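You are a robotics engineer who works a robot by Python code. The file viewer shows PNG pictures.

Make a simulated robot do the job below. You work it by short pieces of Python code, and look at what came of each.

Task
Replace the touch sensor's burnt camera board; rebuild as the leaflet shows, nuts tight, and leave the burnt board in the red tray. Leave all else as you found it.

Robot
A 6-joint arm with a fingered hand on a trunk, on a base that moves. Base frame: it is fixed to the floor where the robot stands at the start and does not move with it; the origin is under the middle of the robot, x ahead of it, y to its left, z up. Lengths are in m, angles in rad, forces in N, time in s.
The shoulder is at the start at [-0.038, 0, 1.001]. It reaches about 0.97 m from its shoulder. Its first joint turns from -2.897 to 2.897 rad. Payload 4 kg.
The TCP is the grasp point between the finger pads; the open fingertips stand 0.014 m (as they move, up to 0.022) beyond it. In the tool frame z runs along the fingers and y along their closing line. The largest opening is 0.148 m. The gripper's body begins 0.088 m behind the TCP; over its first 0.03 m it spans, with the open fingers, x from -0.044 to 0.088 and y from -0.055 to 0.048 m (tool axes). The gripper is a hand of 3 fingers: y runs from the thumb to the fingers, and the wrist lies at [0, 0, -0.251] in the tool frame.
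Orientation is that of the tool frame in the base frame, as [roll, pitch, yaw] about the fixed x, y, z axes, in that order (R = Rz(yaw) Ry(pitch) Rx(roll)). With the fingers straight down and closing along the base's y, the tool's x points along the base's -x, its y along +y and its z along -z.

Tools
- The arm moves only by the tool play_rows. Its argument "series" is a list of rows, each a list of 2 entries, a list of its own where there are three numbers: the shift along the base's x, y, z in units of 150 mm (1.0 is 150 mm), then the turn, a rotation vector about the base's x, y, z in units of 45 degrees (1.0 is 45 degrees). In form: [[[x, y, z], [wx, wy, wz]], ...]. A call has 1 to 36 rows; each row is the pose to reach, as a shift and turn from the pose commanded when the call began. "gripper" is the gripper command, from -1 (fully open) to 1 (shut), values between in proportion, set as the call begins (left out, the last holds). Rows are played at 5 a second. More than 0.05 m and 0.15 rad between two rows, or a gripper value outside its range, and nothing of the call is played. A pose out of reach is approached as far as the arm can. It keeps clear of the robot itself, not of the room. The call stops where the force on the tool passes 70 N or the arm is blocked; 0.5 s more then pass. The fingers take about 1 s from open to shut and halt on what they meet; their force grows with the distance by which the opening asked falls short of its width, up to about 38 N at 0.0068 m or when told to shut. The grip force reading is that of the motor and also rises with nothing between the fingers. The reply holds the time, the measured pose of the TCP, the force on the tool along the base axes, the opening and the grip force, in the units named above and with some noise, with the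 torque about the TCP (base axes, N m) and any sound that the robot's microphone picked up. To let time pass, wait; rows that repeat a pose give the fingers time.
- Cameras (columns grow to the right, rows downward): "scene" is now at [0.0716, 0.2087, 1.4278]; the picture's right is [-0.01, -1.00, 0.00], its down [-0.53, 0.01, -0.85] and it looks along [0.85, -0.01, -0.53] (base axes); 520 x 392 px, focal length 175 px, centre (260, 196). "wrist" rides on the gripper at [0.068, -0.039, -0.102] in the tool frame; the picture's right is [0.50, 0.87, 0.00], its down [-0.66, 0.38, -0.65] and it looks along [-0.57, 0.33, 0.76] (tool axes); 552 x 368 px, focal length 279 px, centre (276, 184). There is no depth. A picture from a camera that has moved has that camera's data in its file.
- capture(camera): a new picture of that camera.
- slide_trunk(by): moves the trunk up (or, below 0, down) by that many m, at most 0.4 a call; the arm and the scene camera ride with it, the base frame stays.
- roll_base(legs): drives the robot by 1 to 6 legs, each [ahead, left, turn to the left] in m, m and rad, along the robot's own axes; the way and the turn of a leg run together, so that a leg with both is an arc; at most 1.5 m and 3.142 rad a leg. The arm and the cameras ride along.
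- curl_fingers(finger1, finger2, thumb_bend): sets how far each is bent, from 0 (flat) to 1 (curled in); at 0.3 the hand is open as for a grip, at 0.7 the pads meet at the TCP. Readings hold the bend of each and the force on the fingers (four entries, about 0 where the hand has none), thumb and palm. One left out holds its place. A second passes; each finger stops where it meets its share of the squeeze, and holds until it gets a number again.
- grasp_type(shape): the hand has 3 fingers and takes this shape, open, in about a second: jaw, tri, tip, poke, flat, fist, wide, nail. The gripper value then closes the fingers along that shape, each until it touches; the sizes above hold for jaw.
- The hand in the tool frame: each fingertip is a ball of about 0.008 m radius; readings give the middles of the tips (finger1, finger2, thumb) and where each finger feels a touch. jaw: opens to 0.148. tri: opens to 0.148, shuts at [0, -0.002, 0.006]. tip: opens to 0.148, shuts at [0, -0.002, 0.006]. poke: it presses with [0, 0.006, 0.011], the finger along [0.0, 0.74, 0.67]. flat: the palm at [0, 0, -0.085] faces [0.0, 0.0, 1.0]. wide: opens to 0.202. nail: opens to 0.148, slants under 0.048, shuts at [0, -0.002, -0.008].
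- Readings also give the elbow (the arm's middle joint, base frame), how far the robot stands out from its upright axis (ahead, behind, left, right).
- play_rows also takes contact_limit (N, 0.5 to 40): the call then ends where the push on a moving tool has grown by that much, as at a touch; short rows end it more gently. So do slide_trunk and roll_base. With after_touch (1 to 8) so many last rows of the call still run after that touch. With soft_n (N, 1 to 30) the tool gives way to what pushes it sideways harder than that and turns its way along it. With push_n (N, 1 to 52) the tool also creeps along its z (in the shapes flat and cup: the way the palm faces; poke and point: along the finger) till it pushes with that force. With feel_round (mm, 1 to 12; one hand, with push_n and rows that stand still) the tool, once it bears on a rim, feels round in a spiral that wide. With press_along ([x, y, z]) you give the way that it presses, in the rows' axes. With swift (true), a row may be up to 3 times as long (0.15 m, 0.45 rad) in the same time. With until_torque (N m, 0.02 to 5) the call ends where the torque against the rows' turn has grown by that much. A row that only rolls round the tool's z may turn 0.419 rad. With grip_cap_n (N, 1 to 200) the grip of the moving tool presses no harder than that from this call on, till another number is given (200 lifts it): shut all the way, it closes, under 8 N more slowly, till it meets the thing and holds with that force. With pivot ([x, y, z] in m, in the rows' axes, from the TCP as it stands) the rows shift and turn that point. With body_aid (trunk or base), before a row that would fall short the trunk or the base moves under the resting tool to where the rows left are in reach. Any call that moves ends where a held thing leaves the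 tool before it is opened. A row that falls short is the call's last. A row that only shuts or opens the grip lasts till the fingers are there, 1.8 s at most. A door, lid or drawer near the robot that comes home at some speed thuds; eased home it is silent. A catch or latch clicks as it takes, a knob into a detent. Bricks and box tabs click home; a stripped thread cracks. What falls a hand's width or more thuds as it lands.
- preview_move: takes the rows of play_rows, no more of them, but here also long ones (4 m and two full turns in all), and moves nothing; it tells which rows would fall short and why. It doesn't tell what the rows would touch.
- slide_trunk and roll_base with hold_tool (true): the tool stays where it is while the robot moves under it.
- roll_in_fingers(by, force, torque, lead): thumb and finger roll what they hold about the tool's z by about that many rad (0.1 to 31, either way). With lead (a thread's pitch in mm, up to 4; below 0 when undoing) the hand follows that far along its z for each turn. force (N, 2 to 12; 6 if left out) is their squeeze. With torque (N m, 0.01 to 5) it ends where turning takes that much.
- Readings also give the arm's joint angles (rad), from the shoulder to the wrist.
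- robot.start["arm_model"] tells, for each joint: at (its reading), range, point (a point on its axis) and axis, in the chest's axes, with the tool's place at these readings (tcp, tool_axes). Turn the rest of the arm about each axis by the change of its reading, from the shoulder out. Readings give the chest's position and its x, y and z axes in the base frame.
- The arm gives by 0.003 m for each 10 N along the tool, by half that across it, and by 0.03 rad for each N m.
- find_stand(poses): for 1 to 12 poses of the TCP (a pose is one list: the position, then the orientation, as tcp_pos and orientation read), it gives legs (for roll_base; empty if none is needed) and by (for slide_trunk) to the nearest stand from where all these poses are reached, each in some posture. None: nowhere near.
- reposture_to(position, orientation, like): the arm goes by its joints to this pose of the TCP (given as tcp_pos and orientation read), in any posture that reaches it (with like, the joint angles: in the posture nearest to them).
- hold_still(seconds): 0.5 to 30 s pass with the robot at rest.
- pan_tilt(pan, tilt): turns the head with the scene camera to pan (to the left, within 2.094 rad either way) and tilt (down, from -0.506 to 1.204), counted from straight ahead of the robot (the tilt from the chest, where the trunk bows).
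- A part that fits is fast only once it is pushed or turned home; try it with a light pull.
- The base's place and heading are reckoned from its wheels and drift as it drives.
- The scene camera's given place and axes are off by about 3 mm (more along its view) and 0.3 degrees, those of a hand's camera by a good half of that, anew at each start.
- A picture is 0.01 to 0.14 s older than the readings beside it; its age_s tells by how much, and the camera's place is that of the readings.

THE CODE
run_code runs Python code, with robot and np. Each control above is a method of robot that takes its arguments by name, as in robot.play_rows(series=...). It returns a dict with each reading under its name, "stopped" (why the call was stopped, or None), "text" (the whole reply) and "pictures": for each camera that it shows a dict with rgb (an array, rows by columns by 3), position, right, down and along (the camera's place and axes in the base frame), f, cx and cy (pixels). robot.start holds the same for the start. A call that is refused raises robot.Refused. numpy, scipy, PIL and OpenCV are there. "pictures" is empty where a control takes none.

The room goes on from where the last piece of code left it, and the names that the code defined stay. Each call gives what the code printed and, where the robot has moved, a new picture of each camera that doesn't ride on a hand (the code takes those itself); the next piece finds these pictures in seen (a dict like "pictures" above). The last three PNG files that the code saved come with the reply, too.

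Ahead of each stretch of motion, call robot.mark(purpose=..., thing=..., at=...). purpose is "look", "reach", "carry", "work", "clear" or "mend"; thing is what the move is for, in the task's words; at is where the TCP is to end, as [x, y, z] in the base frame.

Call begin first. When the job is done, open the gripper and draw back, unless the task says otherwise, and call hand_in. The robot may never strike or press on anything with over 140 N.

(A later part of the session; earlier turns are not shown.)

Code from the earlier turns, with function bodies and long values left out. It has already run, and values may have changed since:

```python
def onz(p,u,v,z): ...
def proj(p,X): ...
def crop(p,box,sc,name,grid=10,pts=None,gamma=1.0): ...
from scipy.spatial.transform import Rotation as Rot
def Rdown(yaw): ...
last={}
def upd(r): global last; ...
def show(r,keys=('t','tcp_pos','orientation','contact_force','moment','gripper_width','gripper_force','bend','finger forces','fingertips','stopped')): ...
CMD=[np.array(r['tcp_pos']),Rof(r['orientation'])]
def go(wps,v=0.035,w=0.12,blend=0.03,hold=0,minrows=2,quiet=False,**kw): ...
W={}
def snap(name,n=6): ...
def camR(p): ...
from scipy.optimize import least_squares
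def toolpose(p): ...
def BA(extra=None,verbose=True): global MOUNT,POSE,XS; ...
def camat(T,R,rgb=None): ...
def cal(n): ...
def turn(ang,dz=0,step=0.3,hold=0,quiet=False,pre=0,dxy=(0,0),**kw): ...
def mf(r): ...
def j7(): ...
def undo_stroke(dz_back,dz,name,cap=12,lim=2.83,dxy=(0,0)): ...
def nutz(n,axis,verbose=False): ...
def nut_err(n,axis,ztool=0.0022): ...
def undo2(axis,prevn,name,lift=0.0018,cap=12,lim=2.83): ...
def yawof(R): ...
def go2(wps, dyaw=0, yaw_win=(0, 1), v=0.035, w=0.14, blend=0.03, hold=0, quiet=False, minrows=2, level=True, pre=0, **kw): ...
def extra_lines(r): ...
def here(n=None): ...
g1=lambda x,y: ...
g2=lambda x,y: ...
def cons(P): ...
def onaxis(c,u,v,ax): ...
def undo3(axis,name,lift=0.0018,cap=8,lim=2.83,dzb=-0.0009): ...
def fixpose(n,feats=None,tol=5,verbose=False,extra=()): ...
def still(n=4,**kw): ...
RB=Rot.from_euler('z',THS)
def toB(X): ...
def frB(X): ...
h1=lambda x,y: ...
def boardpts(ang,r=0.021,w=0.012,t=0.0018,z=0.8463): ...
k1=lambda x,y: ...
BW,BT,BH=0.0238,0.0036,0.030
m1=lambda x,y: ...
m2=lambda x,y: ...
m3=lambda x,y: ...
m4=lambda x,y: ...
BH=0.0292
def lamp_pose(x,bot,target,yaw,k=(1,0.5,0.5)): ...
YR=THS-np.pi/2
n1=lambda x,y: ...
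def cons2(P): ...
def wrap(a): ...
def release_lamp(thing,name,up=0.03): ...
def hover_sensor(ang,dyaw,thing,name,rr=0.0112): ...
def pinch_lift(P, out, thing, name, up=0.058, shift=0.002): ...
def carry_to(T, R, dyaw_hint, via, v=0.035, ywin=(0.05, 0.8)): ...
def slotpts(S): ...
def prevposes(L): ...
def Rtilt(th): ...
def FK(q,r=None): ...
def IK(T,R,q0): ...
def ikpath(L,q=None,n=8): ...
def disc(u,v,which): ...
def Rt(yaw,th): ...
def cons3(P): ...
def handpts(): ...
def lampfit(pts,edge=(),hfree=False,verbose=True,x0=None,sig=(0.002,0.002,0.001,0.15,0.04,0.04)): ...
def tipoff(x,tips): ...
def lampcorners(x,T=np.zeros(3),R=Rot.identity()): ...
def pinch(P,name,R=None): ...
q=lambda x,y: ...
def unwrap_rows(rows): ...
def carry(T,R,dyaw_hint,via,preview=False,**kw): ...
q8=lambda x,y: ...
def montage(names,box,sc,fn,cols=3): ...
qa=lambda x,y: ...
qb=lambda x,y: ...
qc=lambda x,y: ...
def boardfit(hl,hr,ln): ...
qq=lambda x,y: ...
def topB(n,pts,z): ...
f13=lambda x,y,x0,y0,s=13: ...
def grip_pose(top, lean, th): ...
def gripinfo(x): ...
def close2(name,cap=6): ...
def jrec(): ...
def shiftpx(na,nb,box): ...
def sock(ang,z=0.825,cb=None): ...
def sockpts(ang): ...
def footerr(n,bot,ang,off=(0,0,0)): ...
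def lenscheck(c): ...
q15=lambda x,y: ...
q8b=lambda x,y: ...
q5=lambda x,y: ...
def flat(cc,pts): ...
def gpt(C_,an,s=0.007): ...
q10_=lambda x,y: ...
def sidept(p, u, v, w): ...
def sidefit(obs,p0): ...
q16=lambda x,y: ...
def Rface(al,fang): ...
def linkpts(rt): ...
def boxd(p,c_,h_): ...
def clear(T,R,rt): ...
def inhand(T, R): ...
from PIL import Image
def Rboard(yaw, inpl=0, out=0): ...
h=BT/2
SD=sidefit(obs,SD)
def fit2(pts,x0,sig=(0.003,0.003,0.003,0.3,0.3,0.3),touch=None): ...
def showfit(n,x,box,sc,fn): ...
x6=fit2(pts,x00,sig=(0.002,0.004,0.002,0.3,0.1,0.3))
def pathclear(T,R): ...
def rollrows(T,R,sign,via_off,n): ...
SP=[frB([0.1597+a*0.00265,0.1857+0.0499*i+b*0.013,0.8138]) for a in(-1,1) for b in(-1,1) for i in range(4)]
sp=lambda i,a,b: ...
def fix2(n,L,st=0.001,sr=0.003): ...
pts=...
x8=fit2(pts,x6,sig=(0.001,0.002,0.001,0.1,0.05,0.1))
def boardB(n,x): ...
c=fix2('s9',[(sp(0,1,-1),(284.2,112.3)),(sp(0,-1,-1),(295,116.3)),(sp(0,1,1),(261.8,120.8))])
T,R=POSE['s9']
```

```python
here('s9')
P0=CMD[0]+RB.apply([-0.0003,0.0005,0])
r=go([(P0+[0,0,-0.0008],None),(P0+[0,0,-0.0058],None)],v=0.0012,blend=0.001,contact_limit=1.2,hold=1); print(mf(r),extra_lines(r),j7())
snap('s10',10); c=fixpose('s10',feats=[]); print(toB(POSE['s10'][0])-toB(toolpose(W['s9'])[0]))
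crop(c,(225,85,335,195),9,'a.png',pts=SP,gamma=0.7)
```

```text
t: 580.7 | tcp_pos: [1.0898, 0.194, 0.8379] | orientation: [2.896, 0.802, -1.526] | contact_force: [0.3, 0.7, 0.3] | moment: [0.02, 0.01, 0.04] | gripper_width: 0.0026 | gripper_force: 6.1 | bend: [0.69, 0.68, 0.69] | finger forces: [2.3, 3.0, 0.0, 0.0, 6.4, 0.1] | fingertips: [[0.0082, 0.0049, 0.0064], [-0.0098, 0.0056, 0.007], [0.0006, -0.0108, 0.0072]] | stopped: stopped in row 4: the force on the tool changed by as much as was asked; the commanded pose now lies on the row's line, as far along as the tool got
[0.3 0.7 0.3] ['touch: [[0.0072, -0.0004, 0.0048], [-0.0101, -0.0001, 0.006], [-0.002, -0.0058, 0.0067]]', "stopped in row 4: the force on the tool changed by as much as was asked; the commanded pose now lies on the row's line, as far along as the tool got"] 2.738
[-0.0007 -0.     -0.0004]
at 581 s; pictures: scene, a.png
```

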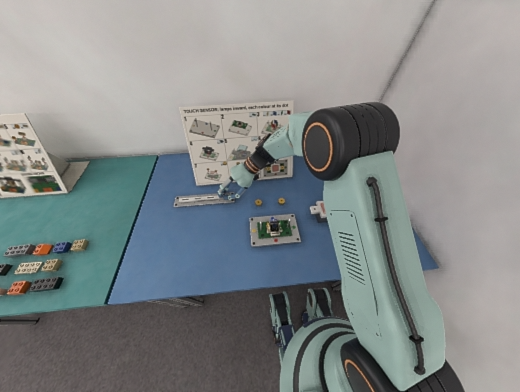

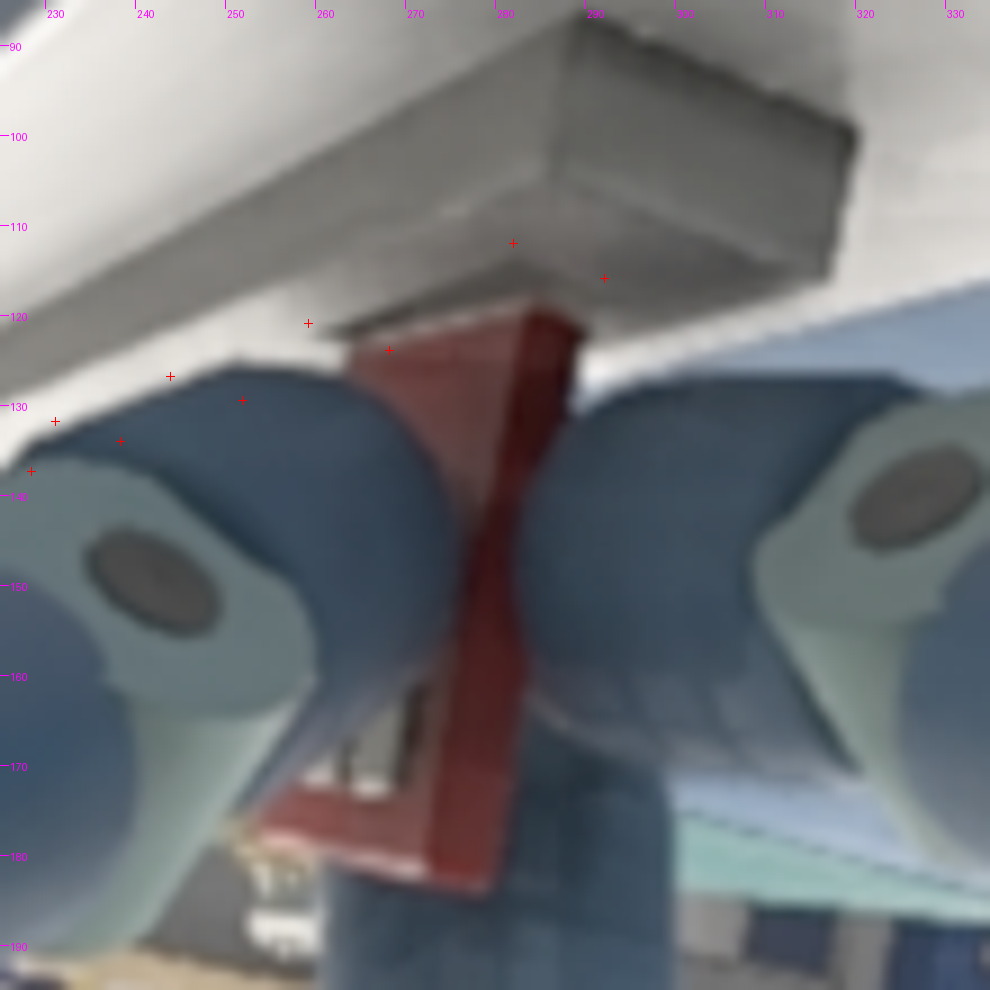

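```python
d,_=shiftpx('s9','s10',(282,82,325,106)); print(d)
c=fix2('s10',[(sp(0,1,-1),(284.2+d[0],112.3+d[1])),(sp(0,-1,-1),(295+d[0],116.3+d[1])),(sp(0,1,1),(260.0,122.0))],sr=0.002)
print(shiftpx('s9','s10',(262,168,284,186)),shiftpx('s9','s10',(272,118,292,130)))
pts={(1,-1,0):(283.6,118.3),(1,1,0):(290.3,121.5),(-1,-1,0):(263.0,123.3),(1,-1,1):(272.2,182.8),(1,1,1):(279.8,184.6),(-1,-1,1):(253.0,177.3)}
x10=fit2(pts,x8,sig=(0.001,0.002,0.001,0.1,0.05,0.1))
boardB('s10',x10)
crop(c,(250,100,310,135),16,'a.png',pts=[sp(0,a,b) for a in(-1,1) for b in(-1,1)],gamma=0.6,grid=5)
```

```text
[-2.625  1.5  ]
fix [ 0.4316 -0.492  -0.5491] [ 0.434  -0.0367 -0.4585] 1.4
(array([0.125, 0.75 ]), 0.9705657362937927) (array([-0.625,  0.625]), 0.9682216048240662)
top [-11.57  -1.14   1.66] rot [16.  50.   1.1] foot [10.56 -7.97 19.44] res 1.4
foot corner 1 [159.18 172.9  815.54]
foot corner -1 [159.45 196.64 814.  ]
board axes in B
 [[-0.011 -0.998  0.065]
 [-0.997  0.006 -0.076]
 [ 0.075 -0.066 -0.995]]
at 581 s; pictures: a.png
```

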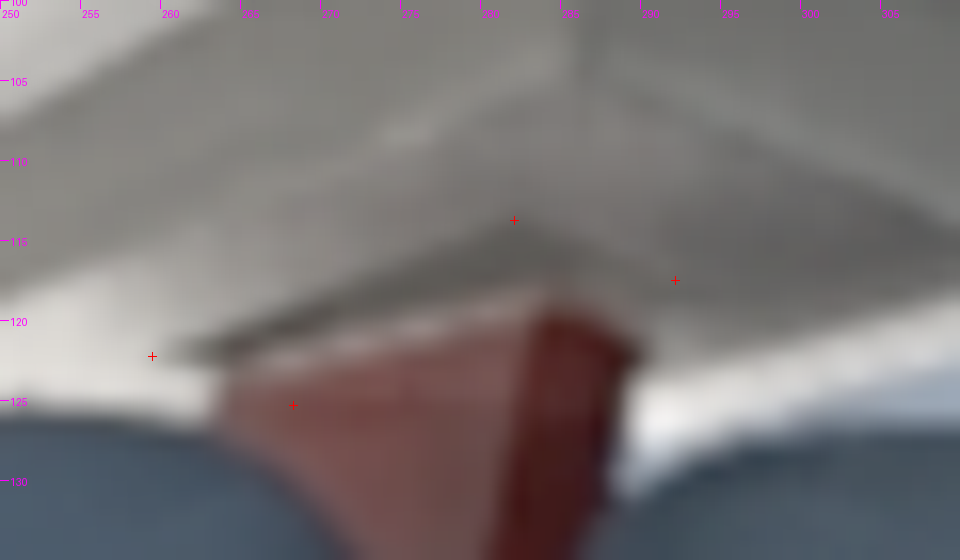

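```python
here('s10')
P0=CMD[0]+RB.apply([0.0010,0.0004,0])
r=go([(CMD[0]+[0,0,0.0007],None),(P0+[0,0,0.0007],None),(P0+[0,0,-0.0048],None)],v=0.001,blend=0.0006,contact_limit=1.3,hold=1); print(mf(r),extra_lines(r),j7())
snap('s11',10); c=fixpose('s11',feats=[]); print(toB(POSE['s11'][0])-toB(toolpose(W['s10'])[0]))
crop(c,(225,85,335,195),9,'a.png',pts=SP,gamma=0.7)
```

```text
t: 582.3 | tcp_pos: [1.0908, 0.1944, 0.8372] | orientation: [2.896, 0.802, -1.526] | contact_force: [0.4, 0.3, 1.2] | moment: [-0.01, 0.0, 0.04] | gripper_width: 0.0026 | gripper_force: 5.2 | bend: [0.69, 0.68, 0.69] | finger forces: [2.3, 3.0, 0.0, 0.0, 6.1, 0.0] | fingertips: [[0.0082, 0.0049, 0.0064], [-0.0098, 0.0056, 0.007], [0.0006, -0.0108, 0.0072]] | stopped: stopped in row 5: the force on the tool changed by as much as was asked; the commanded pose now lies on the row's line, as far along as the tool got
[0.4 0.3 1.2] ['touch: [[0.0069, -0.0013, 0.0051], [-0.0093, 0.0005, 0.0061], [-0.0024, -0.0056, 0.0057]]', "stopped in row 5: the force on the tool changed by as much as was asked; the commanded pose now lies on the row's line, as far along as the tool got"] 2.74
[ 0.0017  0.0003 -0.0004]
at 582 s; pictures: scene, a.png
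```

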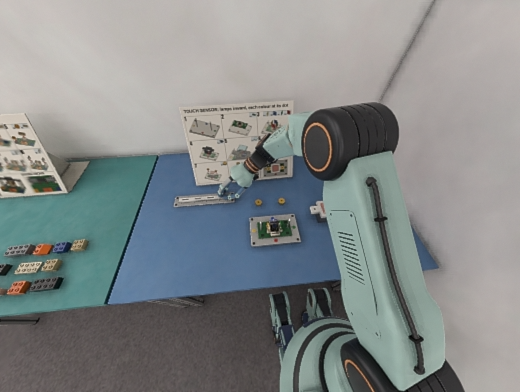

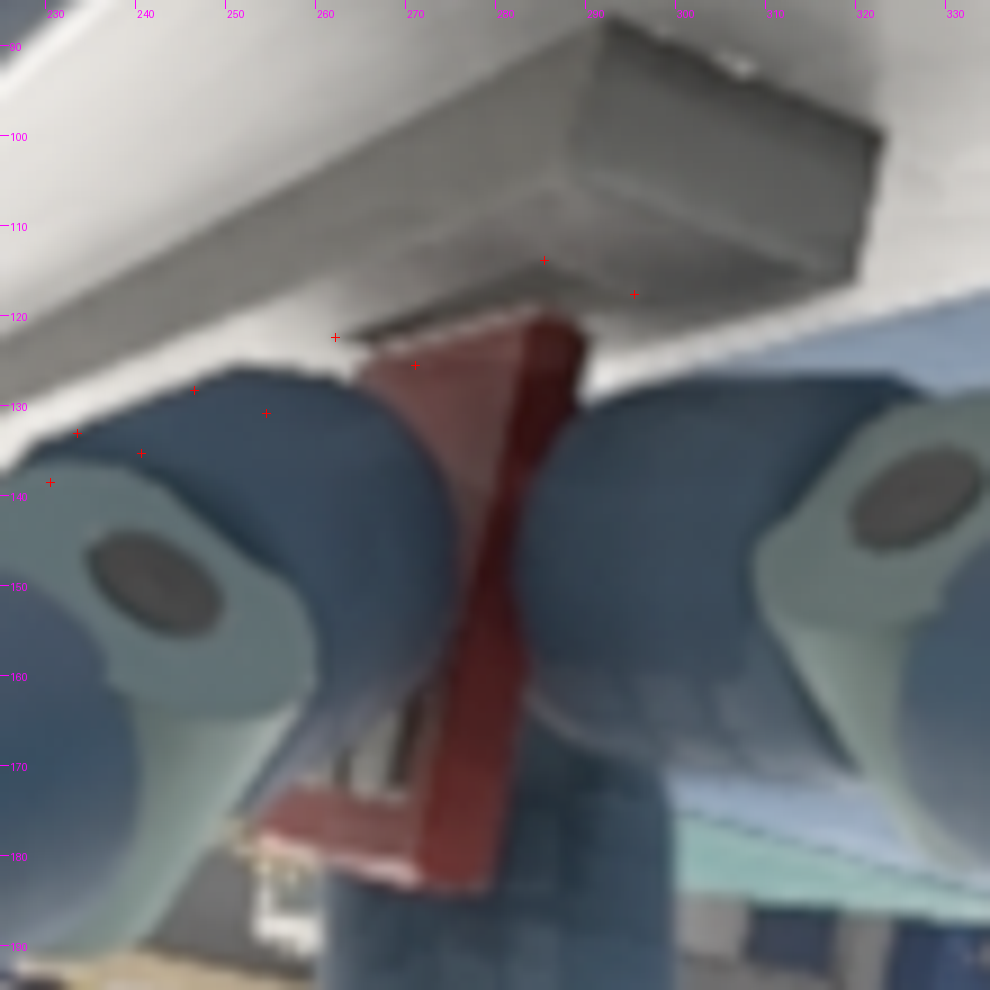

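```python
d,_=shiftpx('s9','s11',(282,82,325,106)); print(d)
c=fix2('s11',[(sp(0,1,-1),(284.2+d[0],112.3+d[1])),(sp(0,-1,-1),(295+d[0],116.3+d[1])),(sp(0,1,1),(261.8+d[0],120.8+d[1]*0.9))],sr=0.002)
crop(c,(250,100,310,135),16,'a.png',pts=[sp(0,a,b) for a in(-1,1) for b in(-1,1)],gamma=0.6,grid=5)
for uv in[(264,124),(264.5,123.6),(263.5,124.5)]: print(uv,toB(onz(c,*uv,0.8138))*1000)
for uv in[(263,123.3)]: print('s10',uv,toB(onz(cal('s10'),*uv,0.8138))*1000)
```

```text
[0.125 2.   ]
fix [-0.192  -0.2116 -0.1781] [ 0.2847  0.013  -0.1509] 1.2
(264, 124) [160.6674 199.477  813.8   ]
(264.5, 123.6) [160.8581 198.3934 813.8   ]
(263.5, 124.5) [160.387  200.7701 813.8   ]
s10 (263, 123.3) [160.4358 198.3489 813.8   ]
at 582 s; pictures: a.png
```

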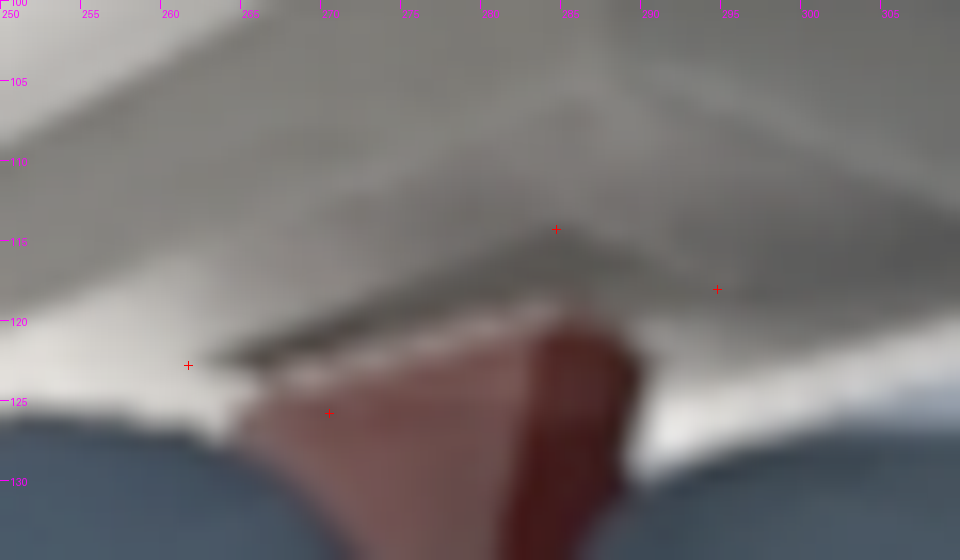

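```python
here('s11')
P0=CMD[0]+RB.apply([0.0005,-0.0021,0])
r=go([(CMD[0]+[0,0,0.0011],None),(P0+[0,0,0.0011],None),(P0+[0,0,-0.0045],None)],v=0.001,blend=0.0006,contact_limit=1.3,hold=1); print(mf(r),extra_lines(r),j7())
snap('s12',10); c=fixpose('s12',feats=[]); print(toB(POSE['s12'][0])-toB(toolpose(W['s11'])[0]))
crop(c,(225,85,335,195),9,'a.png',pts=SP,gamma=0.7)
```

```text
t: 584.6 | tcp_pos: [1.0913, 0.1934, 0.8325] | orientation: [2.896, 0.802, -1.526] | contact_force: [-0.5, 0.7, -0.7] | moment: [-0.01, 0.05, -0.01] | gripper_width: 0.0026 | gripper_force: 5.7 | bend: [0.69, 0.68, 0.69] | finger forces: [2.4, 3.1, 0.0, 0.1, 6.1, 0.0] | fingertips: [[0.0082, 0.0049, 0.0064], [-0.0098, 0.0056, 0.007], [0.0006, -0.0108, 0.0072]] | stopped: None
[-0.5  0.7 -0.7] ['touch: [[0.0071, -0.0008, 0.0046], [-0.0107, -0.0001, 0.0066], [-0.0023, -0.0065, 0.0058]]'] 2.735
[ 0.0001 -0.0013 -0.0043]
at 585 s; pictures: scene, a.png
```

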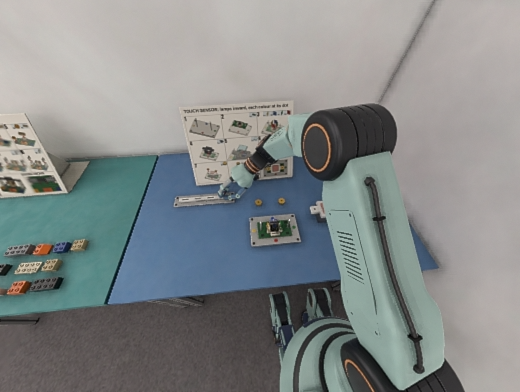

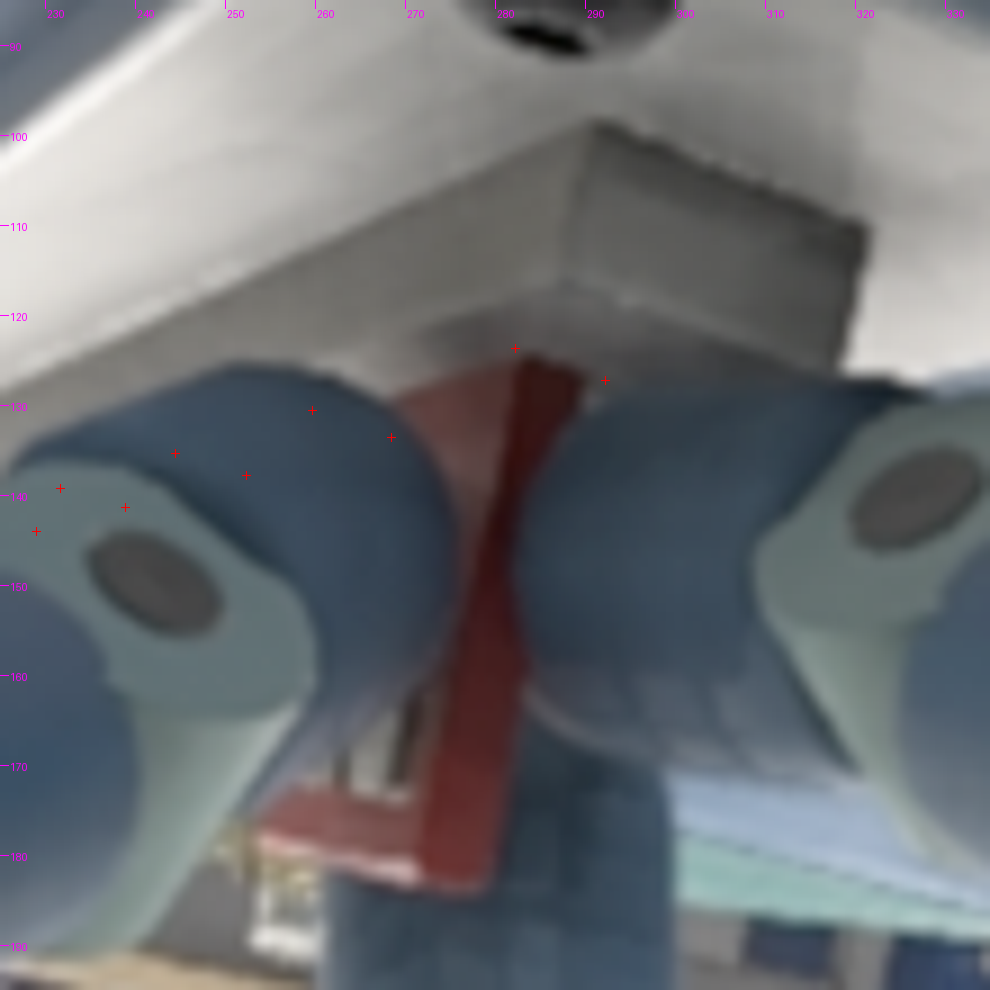

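```python
here('s12')
robot.mark(purpose='clear',thing='red lamp board',at=list(CMD[0]+[0,0,0.035]))
r=upd(robot.curl_fingers(thumb_bend=0.60)); show(r); print(extra_lines(r))
snap('s13',10); c=fixpose('s13',feats=[])
crop(c,(225,85,335,195),9,'a.png',pts=SP,gamma=0.7)
```

```text
t: 585.9 | tcp_pos: [1.0913, 0.1934, 0.8326] | orientation: [2.896, 0.802, -1.526] | contact_force: [-0.7, -0.3, -0.6] | moment: [-0.01, 0.01, 0.03] | gripper_width: 0.0124 | gripper_force: 0.0 | bend: [0.69, 0.69, 0.64] | finger forces: [0.0, 0.0, 0.0, 0.0, 0.0, 0.0] | fingertips: [[0.0087, 0.0055, 0.0058], [-0.0091, 0.0016, 0.0065], [-0.0003, -0.0206, 0.007]] | stopped: None
[]
at 586 s; pictures: scene, a.png
```

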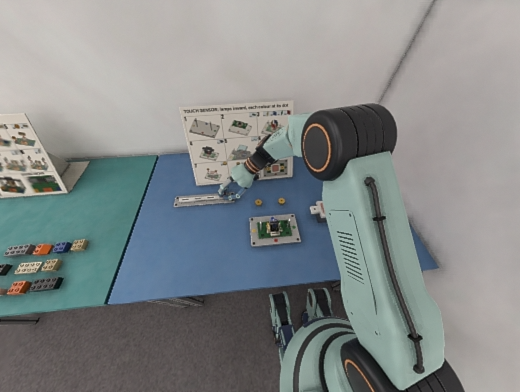

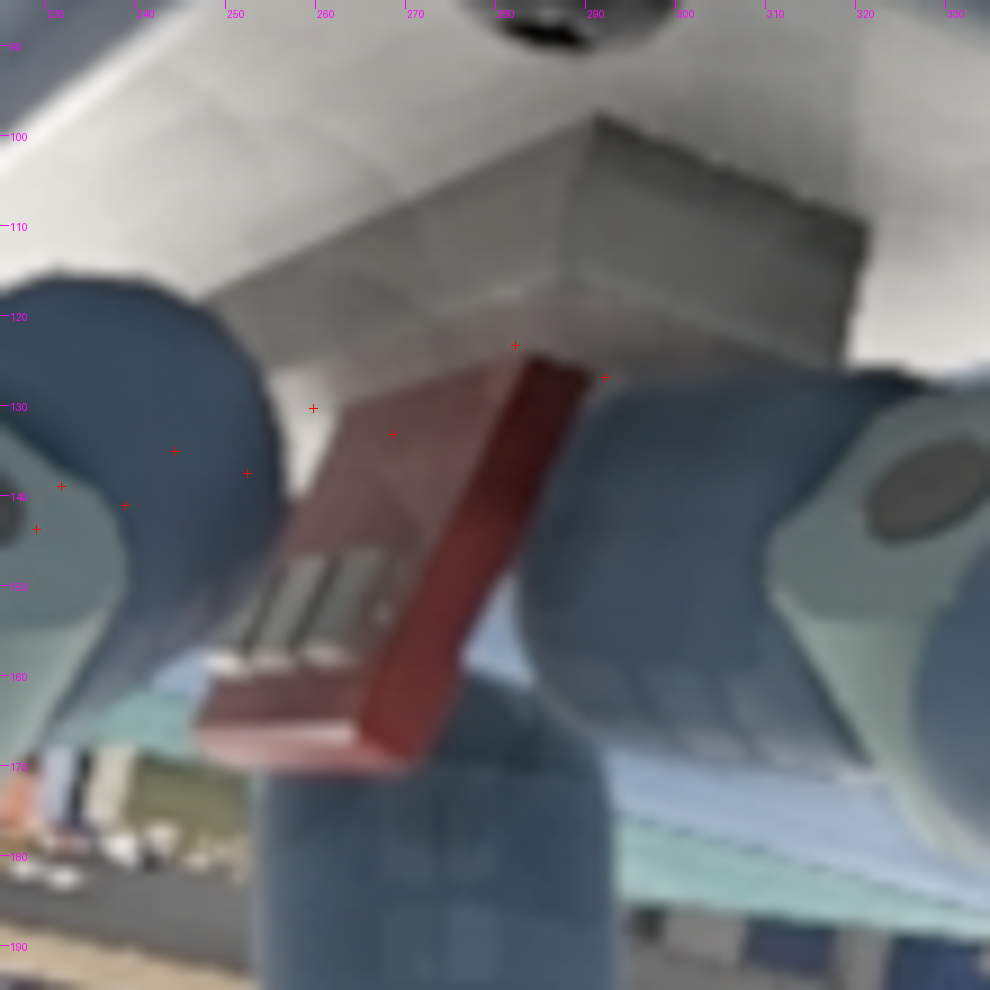

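```python
c=cal('s4'); 
for u_ in(3,4,5,8,9,10): print(u_,proj(c,sidept(SD,u_,21.1e-3*1,-h)*0+sidept(SD,u_*1e-3,0.0211,-h)).round(1),proj(c,sidept(SD,u_*1e-3,0.0211,-h-0.0014)).round(1),proj(c,sidept(SD,u_*1e-3,0.0027,-h-0.0014)).round(1))
here('s13')
def liftroll(T,R,sign,lift,n1,n2,bump):
    T0,R0=CMD; Rend=R*Rot.from_rotvec([0,0,-sign*np.pi]); d=(Rend*R0.inv()).as_rotvec(); L=[]
    N=n1+n2; 
    for i in range(1,N+1):
        a=min(i/(n1+2),1); a=a*a*(3-2*a)
        wt=np.ones(n2); wt[0]=wt[-1]=0.5; u=np.r_[np.zeros(n1),np.cumsum(wt)/wt.sum()]; t=u[i-1]
        L.append((T0+np.array(lift)*a+(T-T0-np.array(lift))*t+np.array(bump)*np.sin(np.pi*t),Rot.from_rotvec(d*t)*R0*Rot.from_rotvec([0,0,sign*np.pi*t])))
    return unwrap_rows([[list(map(float,(p-T0)/0.15)),list(map(float,(r_*R0.inv()).as_rotvec()/(np.pi/4)))] for p,r_ in L]),L
T3=frB([0.172,0.1857,0.858]); R3=Rdown(YR)
rows,L=liftroll(T3,R3,-1,RB.apply([-0.003,0,0.034]),4,26,RB.apply([-0.006,0,0.006]))
def bclear(T,R,rt=(0.010,0.010,0.027)):
    return min(boxd(toB(T+R.apply(p_)),[0.1625,0.1857,0.821],[0.0035,0.013,0.0146])-r_ for a,p_,r_ in linkpts(rt))
for p,r_ in L[:6]+L[6::3]+L[-1:]: print(toB(p).round(3),np.round(pathclear(p,r_),3),round(bclear(p,r_),4))
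print(robot.preview_move(series=rows)['text'])
```

```text
3 [260.6 166.5] [257.8 165.3] [247.9 166.4]
4 [261.4 164.5] [258.6 163.3] [248.6 164.6]
5 [262.2 162.5] [259.5 161.2] [249.4 162.8]
8 [264.6 156.4] [261.9 155.2] [251.5 157.5]
9 [265.4 154.4] [262.7 153.1] [252.3 155.7]
10 [266.3 152.4] [263.5 151.1] [253.  153.9]
[0.157 0.177 0.835] [0.024 0.018 0.129] 0.0003
[0.156 0.177 0.842] [0.028 0.025 0.128] 0.0009
[0.156 0.177 0.85 ] [0.034 0.033 0.128] 0.0031
[0.155 0.177 0.858] [0.039 0.041 0.128] 0.0092
[0.154 0.177 0.865] [0.04  0.051 0.13 ] 0.0145
[0.154 0.177 0.867] [0.037 0.062 0.135] 0.0163
[0.154 0.178 0.868] [0.033 0.062 0.141] 0.0159
[0.154 0.179 0.869] [0.031 0.066 0.15 ] 0.0155
[0.155 0.18  0.869] [0.043 0.075 0.141] 0.0163
[0.156 0.181 0.869] [0.062 0.085 0.143] 0.0173
[0.159 0.182 0.868] [0.076 0.095 0.149] 0.0176
[0.162 0.183 0.866] [0.076 0.093 0.162] 0.0152
[0.166 0.184 0.863] [0.079 0.094 0.171] 0.0128
[0.17  0.185 0.86 ] [0.087 0.096 0.168] 0.0119
[0.172 0.186 0.858] [0.091 0.098 0.171] 0.0126
every row is in reach
fingertips at the last pose, as now bent (base frame): [[1.109, 0.214, 0.851], [1.108, 0.195, 0.851], [1.084, 0.202, 0.851]]
at 586 s; pictures: scene
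```

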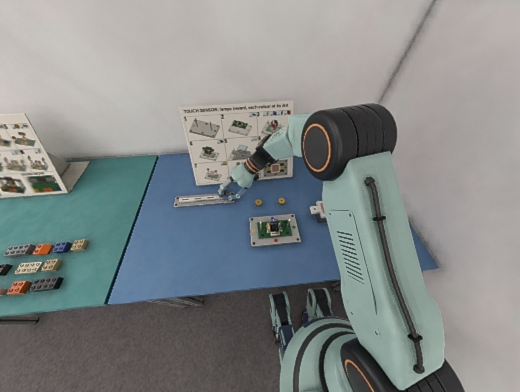

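```python
robot.mark(purpose='reach',thing='red lamp board',at=list(frB([0.1642,0.1857,0.8355])))
r=upd(robot.play_rows(series=rows+[rows[-1]])); show(r); print(j7(),extra_lines(r))
snap('t1',10); c=fixpose('t1',verbose=2); here('t1'); print(toB(CMD[0]),(Rdown(YR).inv()*CMD[1]).as_rotvec())
Image.fromarray(W['t1']['rgb']).resize((1104,736),Image.LANCZOS).save('w.png')
u,v=proj(c,frB([0.162,0.1857,0.825])); crop(c,(int(u-45),int(v-45),int(u+45),int(v+45)),11,'a.png',pts=[sp(0,a,b) for a in(-1,1) for b in(-1,1)])
```

```text
t: 592.4 | tcp_pos: [1.105, 0.2045, 0.8576] | orientation: [-3.136, 0.003, 1.686] | contact_force: [0.5, 0.3, 0.3] | moment: [0.03, 0.04, 0.0] | gripper_width: 0.018 | gripper_force: 0.0 | bend: [0.69, 0.69, 0.6] | finger forces: [0.0, 0.0, 0.0, 0.1, 0.0, 0.0] | fingertips: [[0.0087, 0.0055, 0.0058], [-0.0091, 0.0016, 0.0065], [0.001, -0.0267, 0.0061]] | stopped: None
0.614 []
    sBR [0.1934 0.1584] 1.38
    sBL [ 1.06  -0.329] 1.15
    blue [ 0.029  -0.5823] 1.01
    rS1 [-6.9462 -5.5266] 1.05
    rS2 [ 0.1304 -0.6362] 0.88
  fix t1 ['sBL', 'blue', 'rS2'] [-0.0742 -0.0898  0.4985  0.1642  0.0442  0.2165] 1.6 [1.1049 0.2039 0.858 ] [-3.1378  0.0033  1.6873]
[0.1725 0.1853 0.858 ] [ 0.0038 -0.0033 -0.0016]
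at 592 s; pictures: scene, w.png, a.png
```

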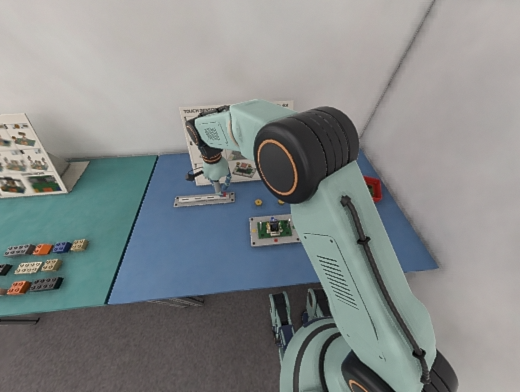

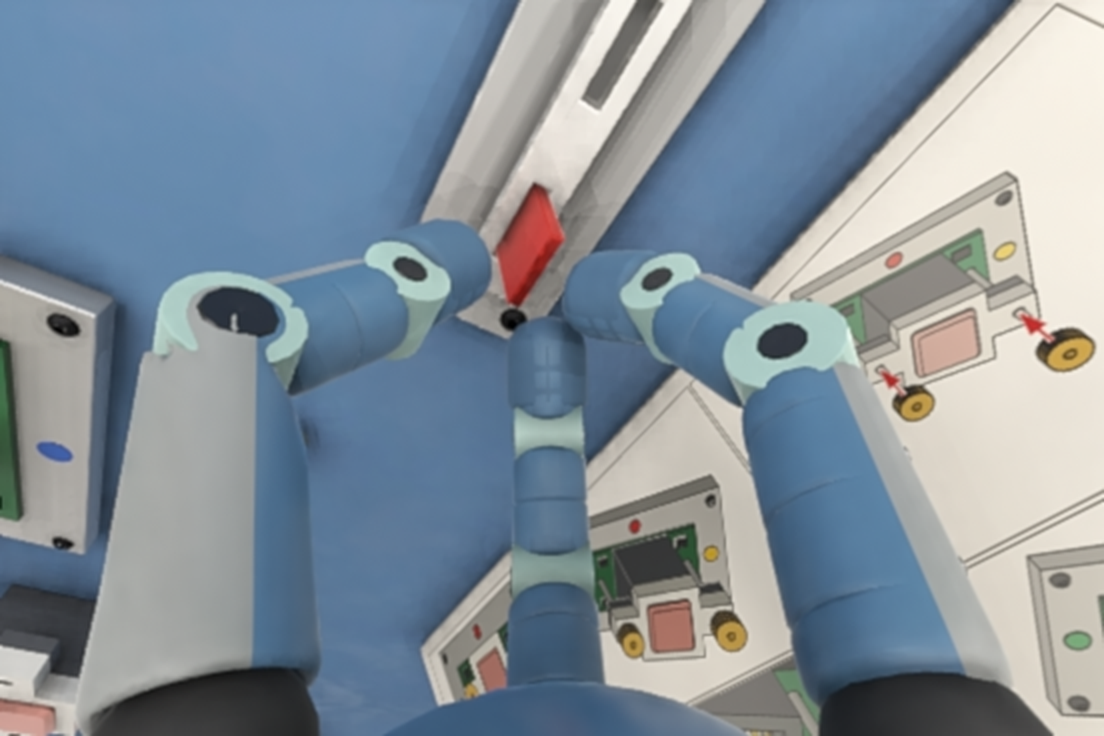

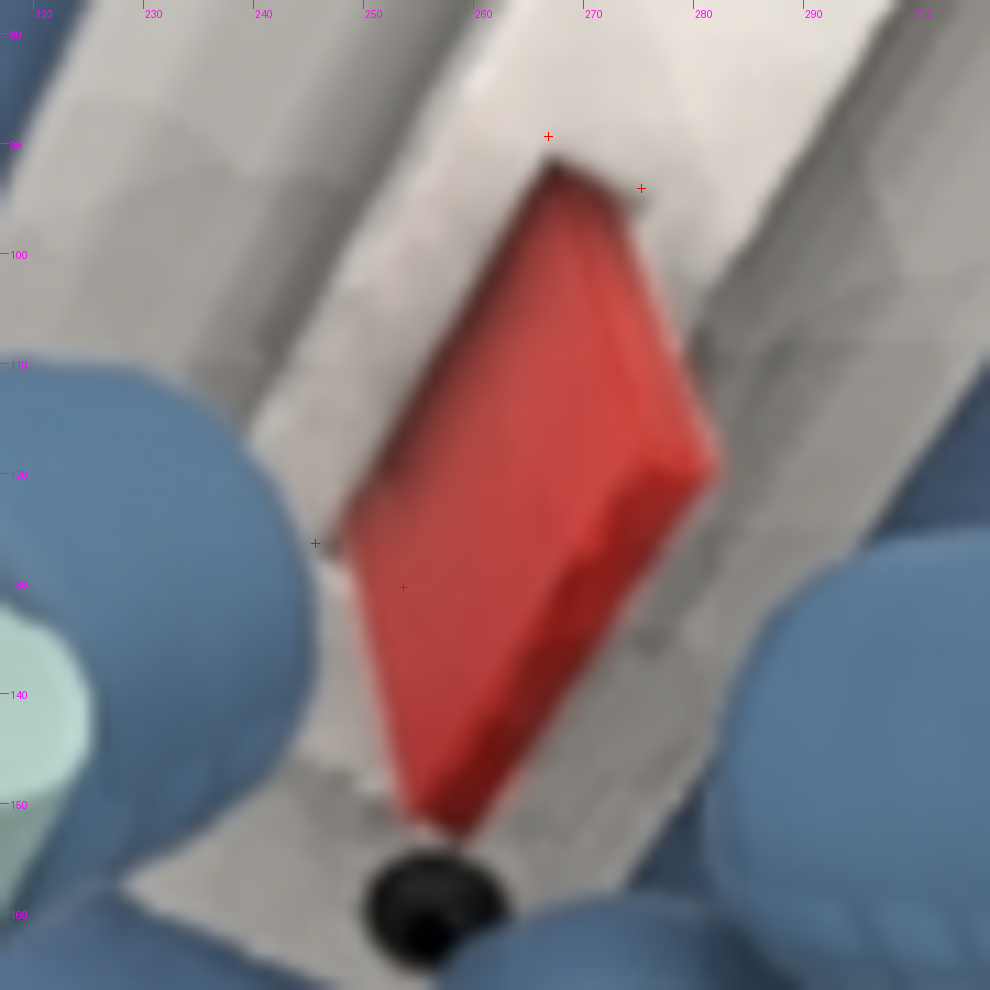

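```python
c=cal('t1')
tp=np.array([toB(onz(c,*uv,0.8352)) for uv in[(276.3,116.8),(282.9,119.3),(254.0,151.8),(259.6,154.6)]]); print(tp*1000,tp.mean(0)*1000)
r=upd(robot.curl_fingers(finger1=0.688,finger2=0.688,thumb_bend=0.61)); show(r)
```

```text
[[164.1453 196.8391 835.2   ]
 [167.6711 197.3142 835.2   ]
 [164.1107 172.7063 835.2   ]
 [167.6081 172.608  835.2   ]] [165.8838 184.8669 835.2   ]
t: 593.3 | tcp_pos: [1.1049, 0.2046, 0.8576] | orientation: [-3.136, 0.003, 1.685] | contact_force: [-0.1, -0.2, 0.0] | moment: [0.0, 0.01, -0.01] | gripper_width: 0.0174 | gripper_force: 0.1 | bend: [0.68, 0.68, 0.61] | finger forces: [0.0, 0.1, 0.1, 0.1, 0.0, 0.0] | fingertips: [[0.0101, 0.0057, 0.0059], [-0.01, 0.0058, 0.0059], [-0.0007, -0.025, 0.0061]] | stopped: None
at 593 s; pictures: scene
```

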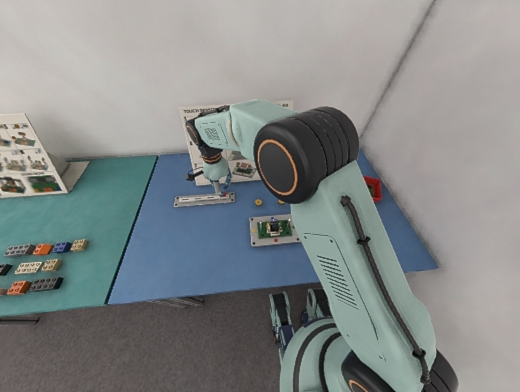

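```python
here('t1')
Rg=Rdown(YR)
r=go([(frB([0.1718,0.1849,0.8375]),Rg),(frB([0.1700,0.1849,0.8353]),Rg),(frB([0.1645,0.1849,0.8353]),Rg)],v=0.004,blend=0.003,contact_limit=2.0,hold=1,grip_cap_n=6); print(extra_lines(r))
snap('t2',10); c=fixpose('t2',verbose=2); here('t2'); print(toB(CMD[0]),(Rdown(YR).inv()*CMD[1]).as_rotvec())
crop(c,(230,90,320,190),10,'a.png',pts=[sp(0,a,b) for a in(-1,1) for b in(-1,1)])
```

```text
t: 595.5 | tcp_pos: [1.0977, 0.2026, 0.8354] | orientation: [3.14, -0.003, 1.686] | contact_force: [-0.1, 0.2, 0.4] | moment: [-0.01, 0.0, -0.03] | gripper_width: 0.0174 | gripper_force: 0.1 | bend: [0.68, 0.68, 0.61] | finger forces: [0.0, 0.1, 0.0, 0.0, 0.1, 0.0] | fingertips: [[0.0101, 0.0057, 0.0059], [-0.01, 0.0058, 0.0059], [-0.0007, -0.025, 0.0061]] | stopped: None
[]
    sBR [ 0.4008 -0.0523] 1.49
    sBL [ 0.7816 -0.8675] 1.23
    blue [-0.0375 -0.8875] 1.03
    rS1 [4.7484 0.3182] 0.44
  fix t2 ['sBL', 'blue'] [-0.0612 -0.1846  0.418  -0.1651  0.4069  1.0607] 1.1 [1.0972 0.2028 0.8356] [ 3.1396 -0.0022  1.6879]
[0.1647 0.1851 0.8356] [-0.002   0.0022 -0.0022]
at 596 s; pictures: scene, a.png
```

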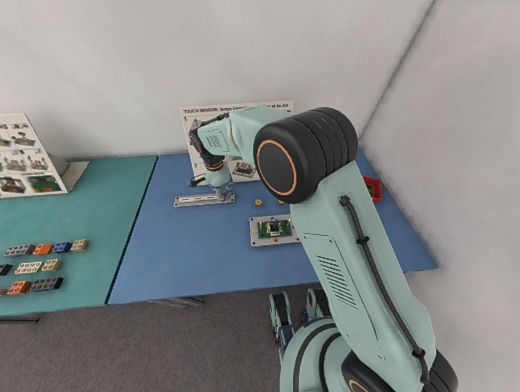

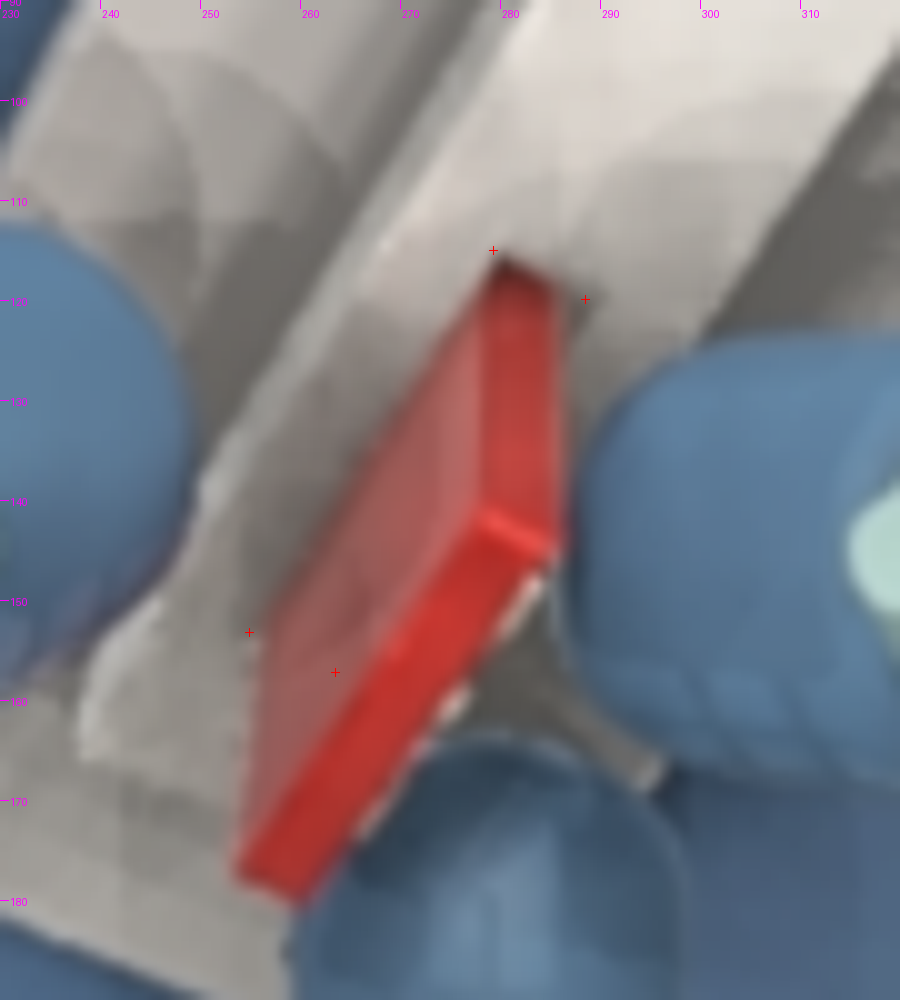

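```python
tp=np.array([toB(onz(c,*uv,0.8352)) for uv in[(278.2,140.8),(285.8,145),(253,177.5),(259.8,181)]]); print(tp*1000,tp.mean(0)*1000)
r=upd(robot.curl_fingers(finger1=0.697,finger2=0.697,thumb_bend=0.70)); show(r); print(extra_lines(r))
r=upd(robot.hold_still(seconds=1.2)); show(r); print(mf(r),extra_lines(r))
snap('t3',10); c=fixpose('t3',verbose=True)
crop(c,(230,90,320,190),10,'a.png',pts=[sp(0,a,b) for a in(-1,1) for b in(-1,1)])
```

```text
[[157.0615 197.1811 835.2   ]
 [161.0402 196.9964 835.2   ]
 [156.9661 173.3278 835.2   ]
 [160.842  173.0123 835.2   ]] [158.9775 185.1294 835.2   ]
t: 596.8 | tcp_pos: [1.0979, 0.2026, 0.8353] | orientation: [3.14, -0.003, 1.686] | contact_force: [0.0, -0.1, -0.7] | moment: [0.02, -0.01, -0.01] | gripper_width: 0.0086 | gripper_force: 0.0 | bend: [0.69, 0.69, 0.67] | finger forces: [0.0, 0.0, 0.0, 0.1, 0.0, 0.0] | fingertips: [[0.0093, 0.0045, 0.0056], [-0.0078, 0.0054, 0.0065], [-0.0001, -0.0172, 0.0079]] | stopped: None
[]
t: 598.2 | tcp_pos: [1.0977, 0.2025, 0.8352] | orientation: [3.14, -0.003, 1.686] | contact_force: [-0.2, 0.5, -0.6] | moment: [-0.02, 0.03, 0.02] | gripper_width: 0.0046 | gripper_force: 4.7 | bend: [0.68, 0.68, 0.7] | finger forces: [2.1, 2.4, 0.0, 0.1, 4.9, 0.0] | fingertips: [[0.0091, 0.0077, 0.0057], [-0.0091, 0.0074, 0.0061], [0.0001, -0.0103, 0.0075]] | stopped: None
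[-0.26  0.04  0.44] ['touch: [[0.0096, -0.0003, 0.0066], [-0.0089, -0.0002, 0.006], [0.0003, -0.0054, 0.0068]]']
  fix t3 ['sBL', 'blue'] [-0.0504 -0.2155  0.4493 -0.1746  0.4301  1.0871] 1.1 [1.0972 0.2027 0.8355] [ 3.1401 -0.0021  1.688 ]
at 598 s; pictures: scene, a.png
```

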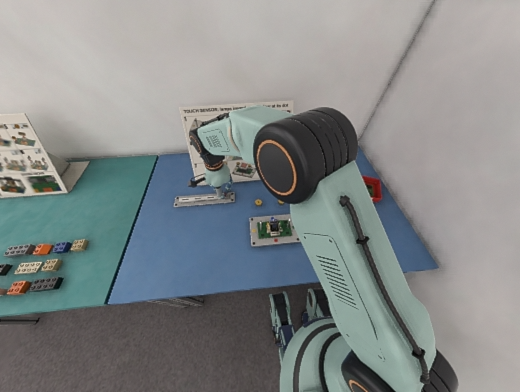

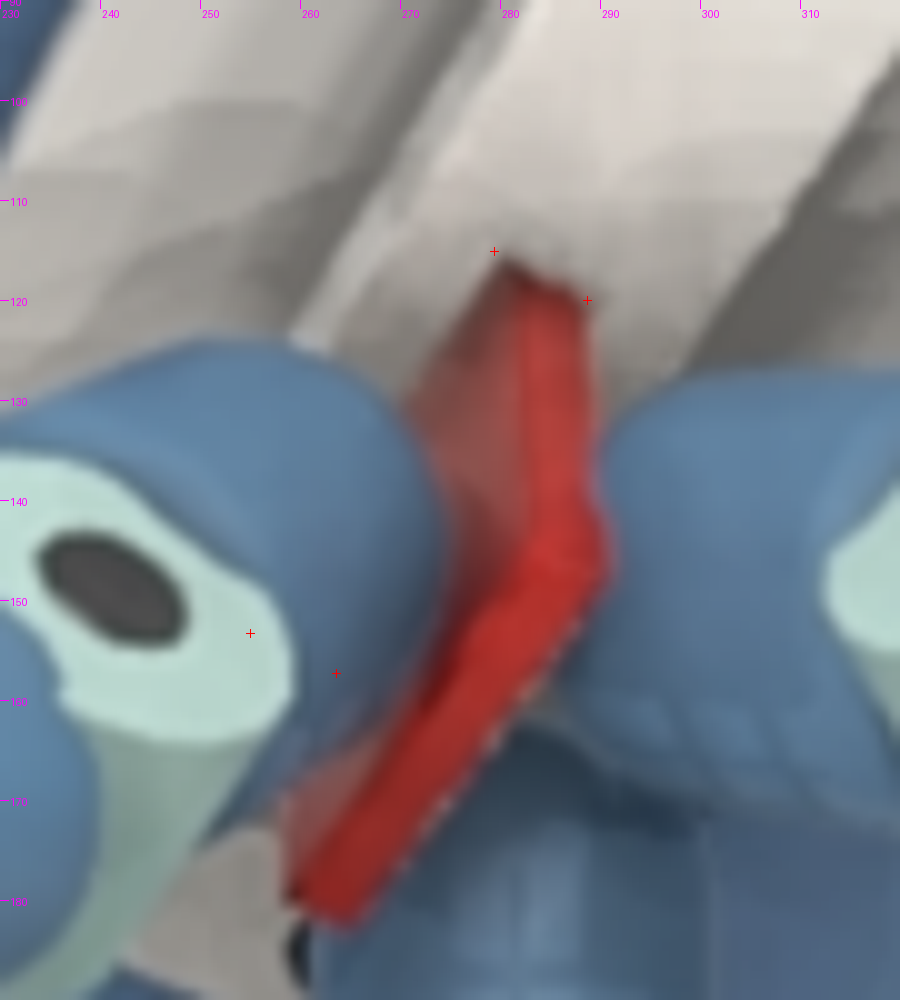

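```python
here('t3')
robot.mark(purpose='carry',thing='red lamp board',at=list(sock(np.pi,0.853)))
r=go([(CMD[0]+[0,0,0.014],None)],v=0.003,hold=1,contact_limit=3); print(extra_lines(r))
snap('t4',10); c=fixpose('t4',verbose=True)
montage(['t3','t4'],(235,95,325,195),8,'b.png',cols=2)
crop(c,(240,95,310,190),11,'a.png',grid=5)
```

```text
t: 599.7 | tcp_pos: [1.0979, 0.2019, 0.8487] | orientation: [3.14, -0.003, 1.686] | contact_force: [-0.1, -0.7, -0.2] | moment: [-0.01, 0.01, -0.01] | gripper_width: 0.0047 | gripper_force: 5.9 | bend: [0.68, 0.68, 0.7] | finger forces: [2.3, 2.9, 0.1, 0.0, 5.2, 0.0] | fingertips: [[0.0082, 0.007, 0.0068], [-0.0093, 0.0062, 0.0067], [0.0001, -0.0103, 0.0075]] | stopped: None
['touch: [[0.0092, 0.0007, 0.0055], [-0.0086, 0.0002, 0.0055], [-0.0003, -0.0049, 0.007]]']
  fix t4 ['sBL', 'blue'] [-0.2524  0.1453  0.0512  0.111   0.1379  0.454 ] 1.0 [1.0972 0.2017 0.849 ] [ 3.1396 -0.002   1.6868]
at 600 s; pictures: scene, b.png, a.png
```

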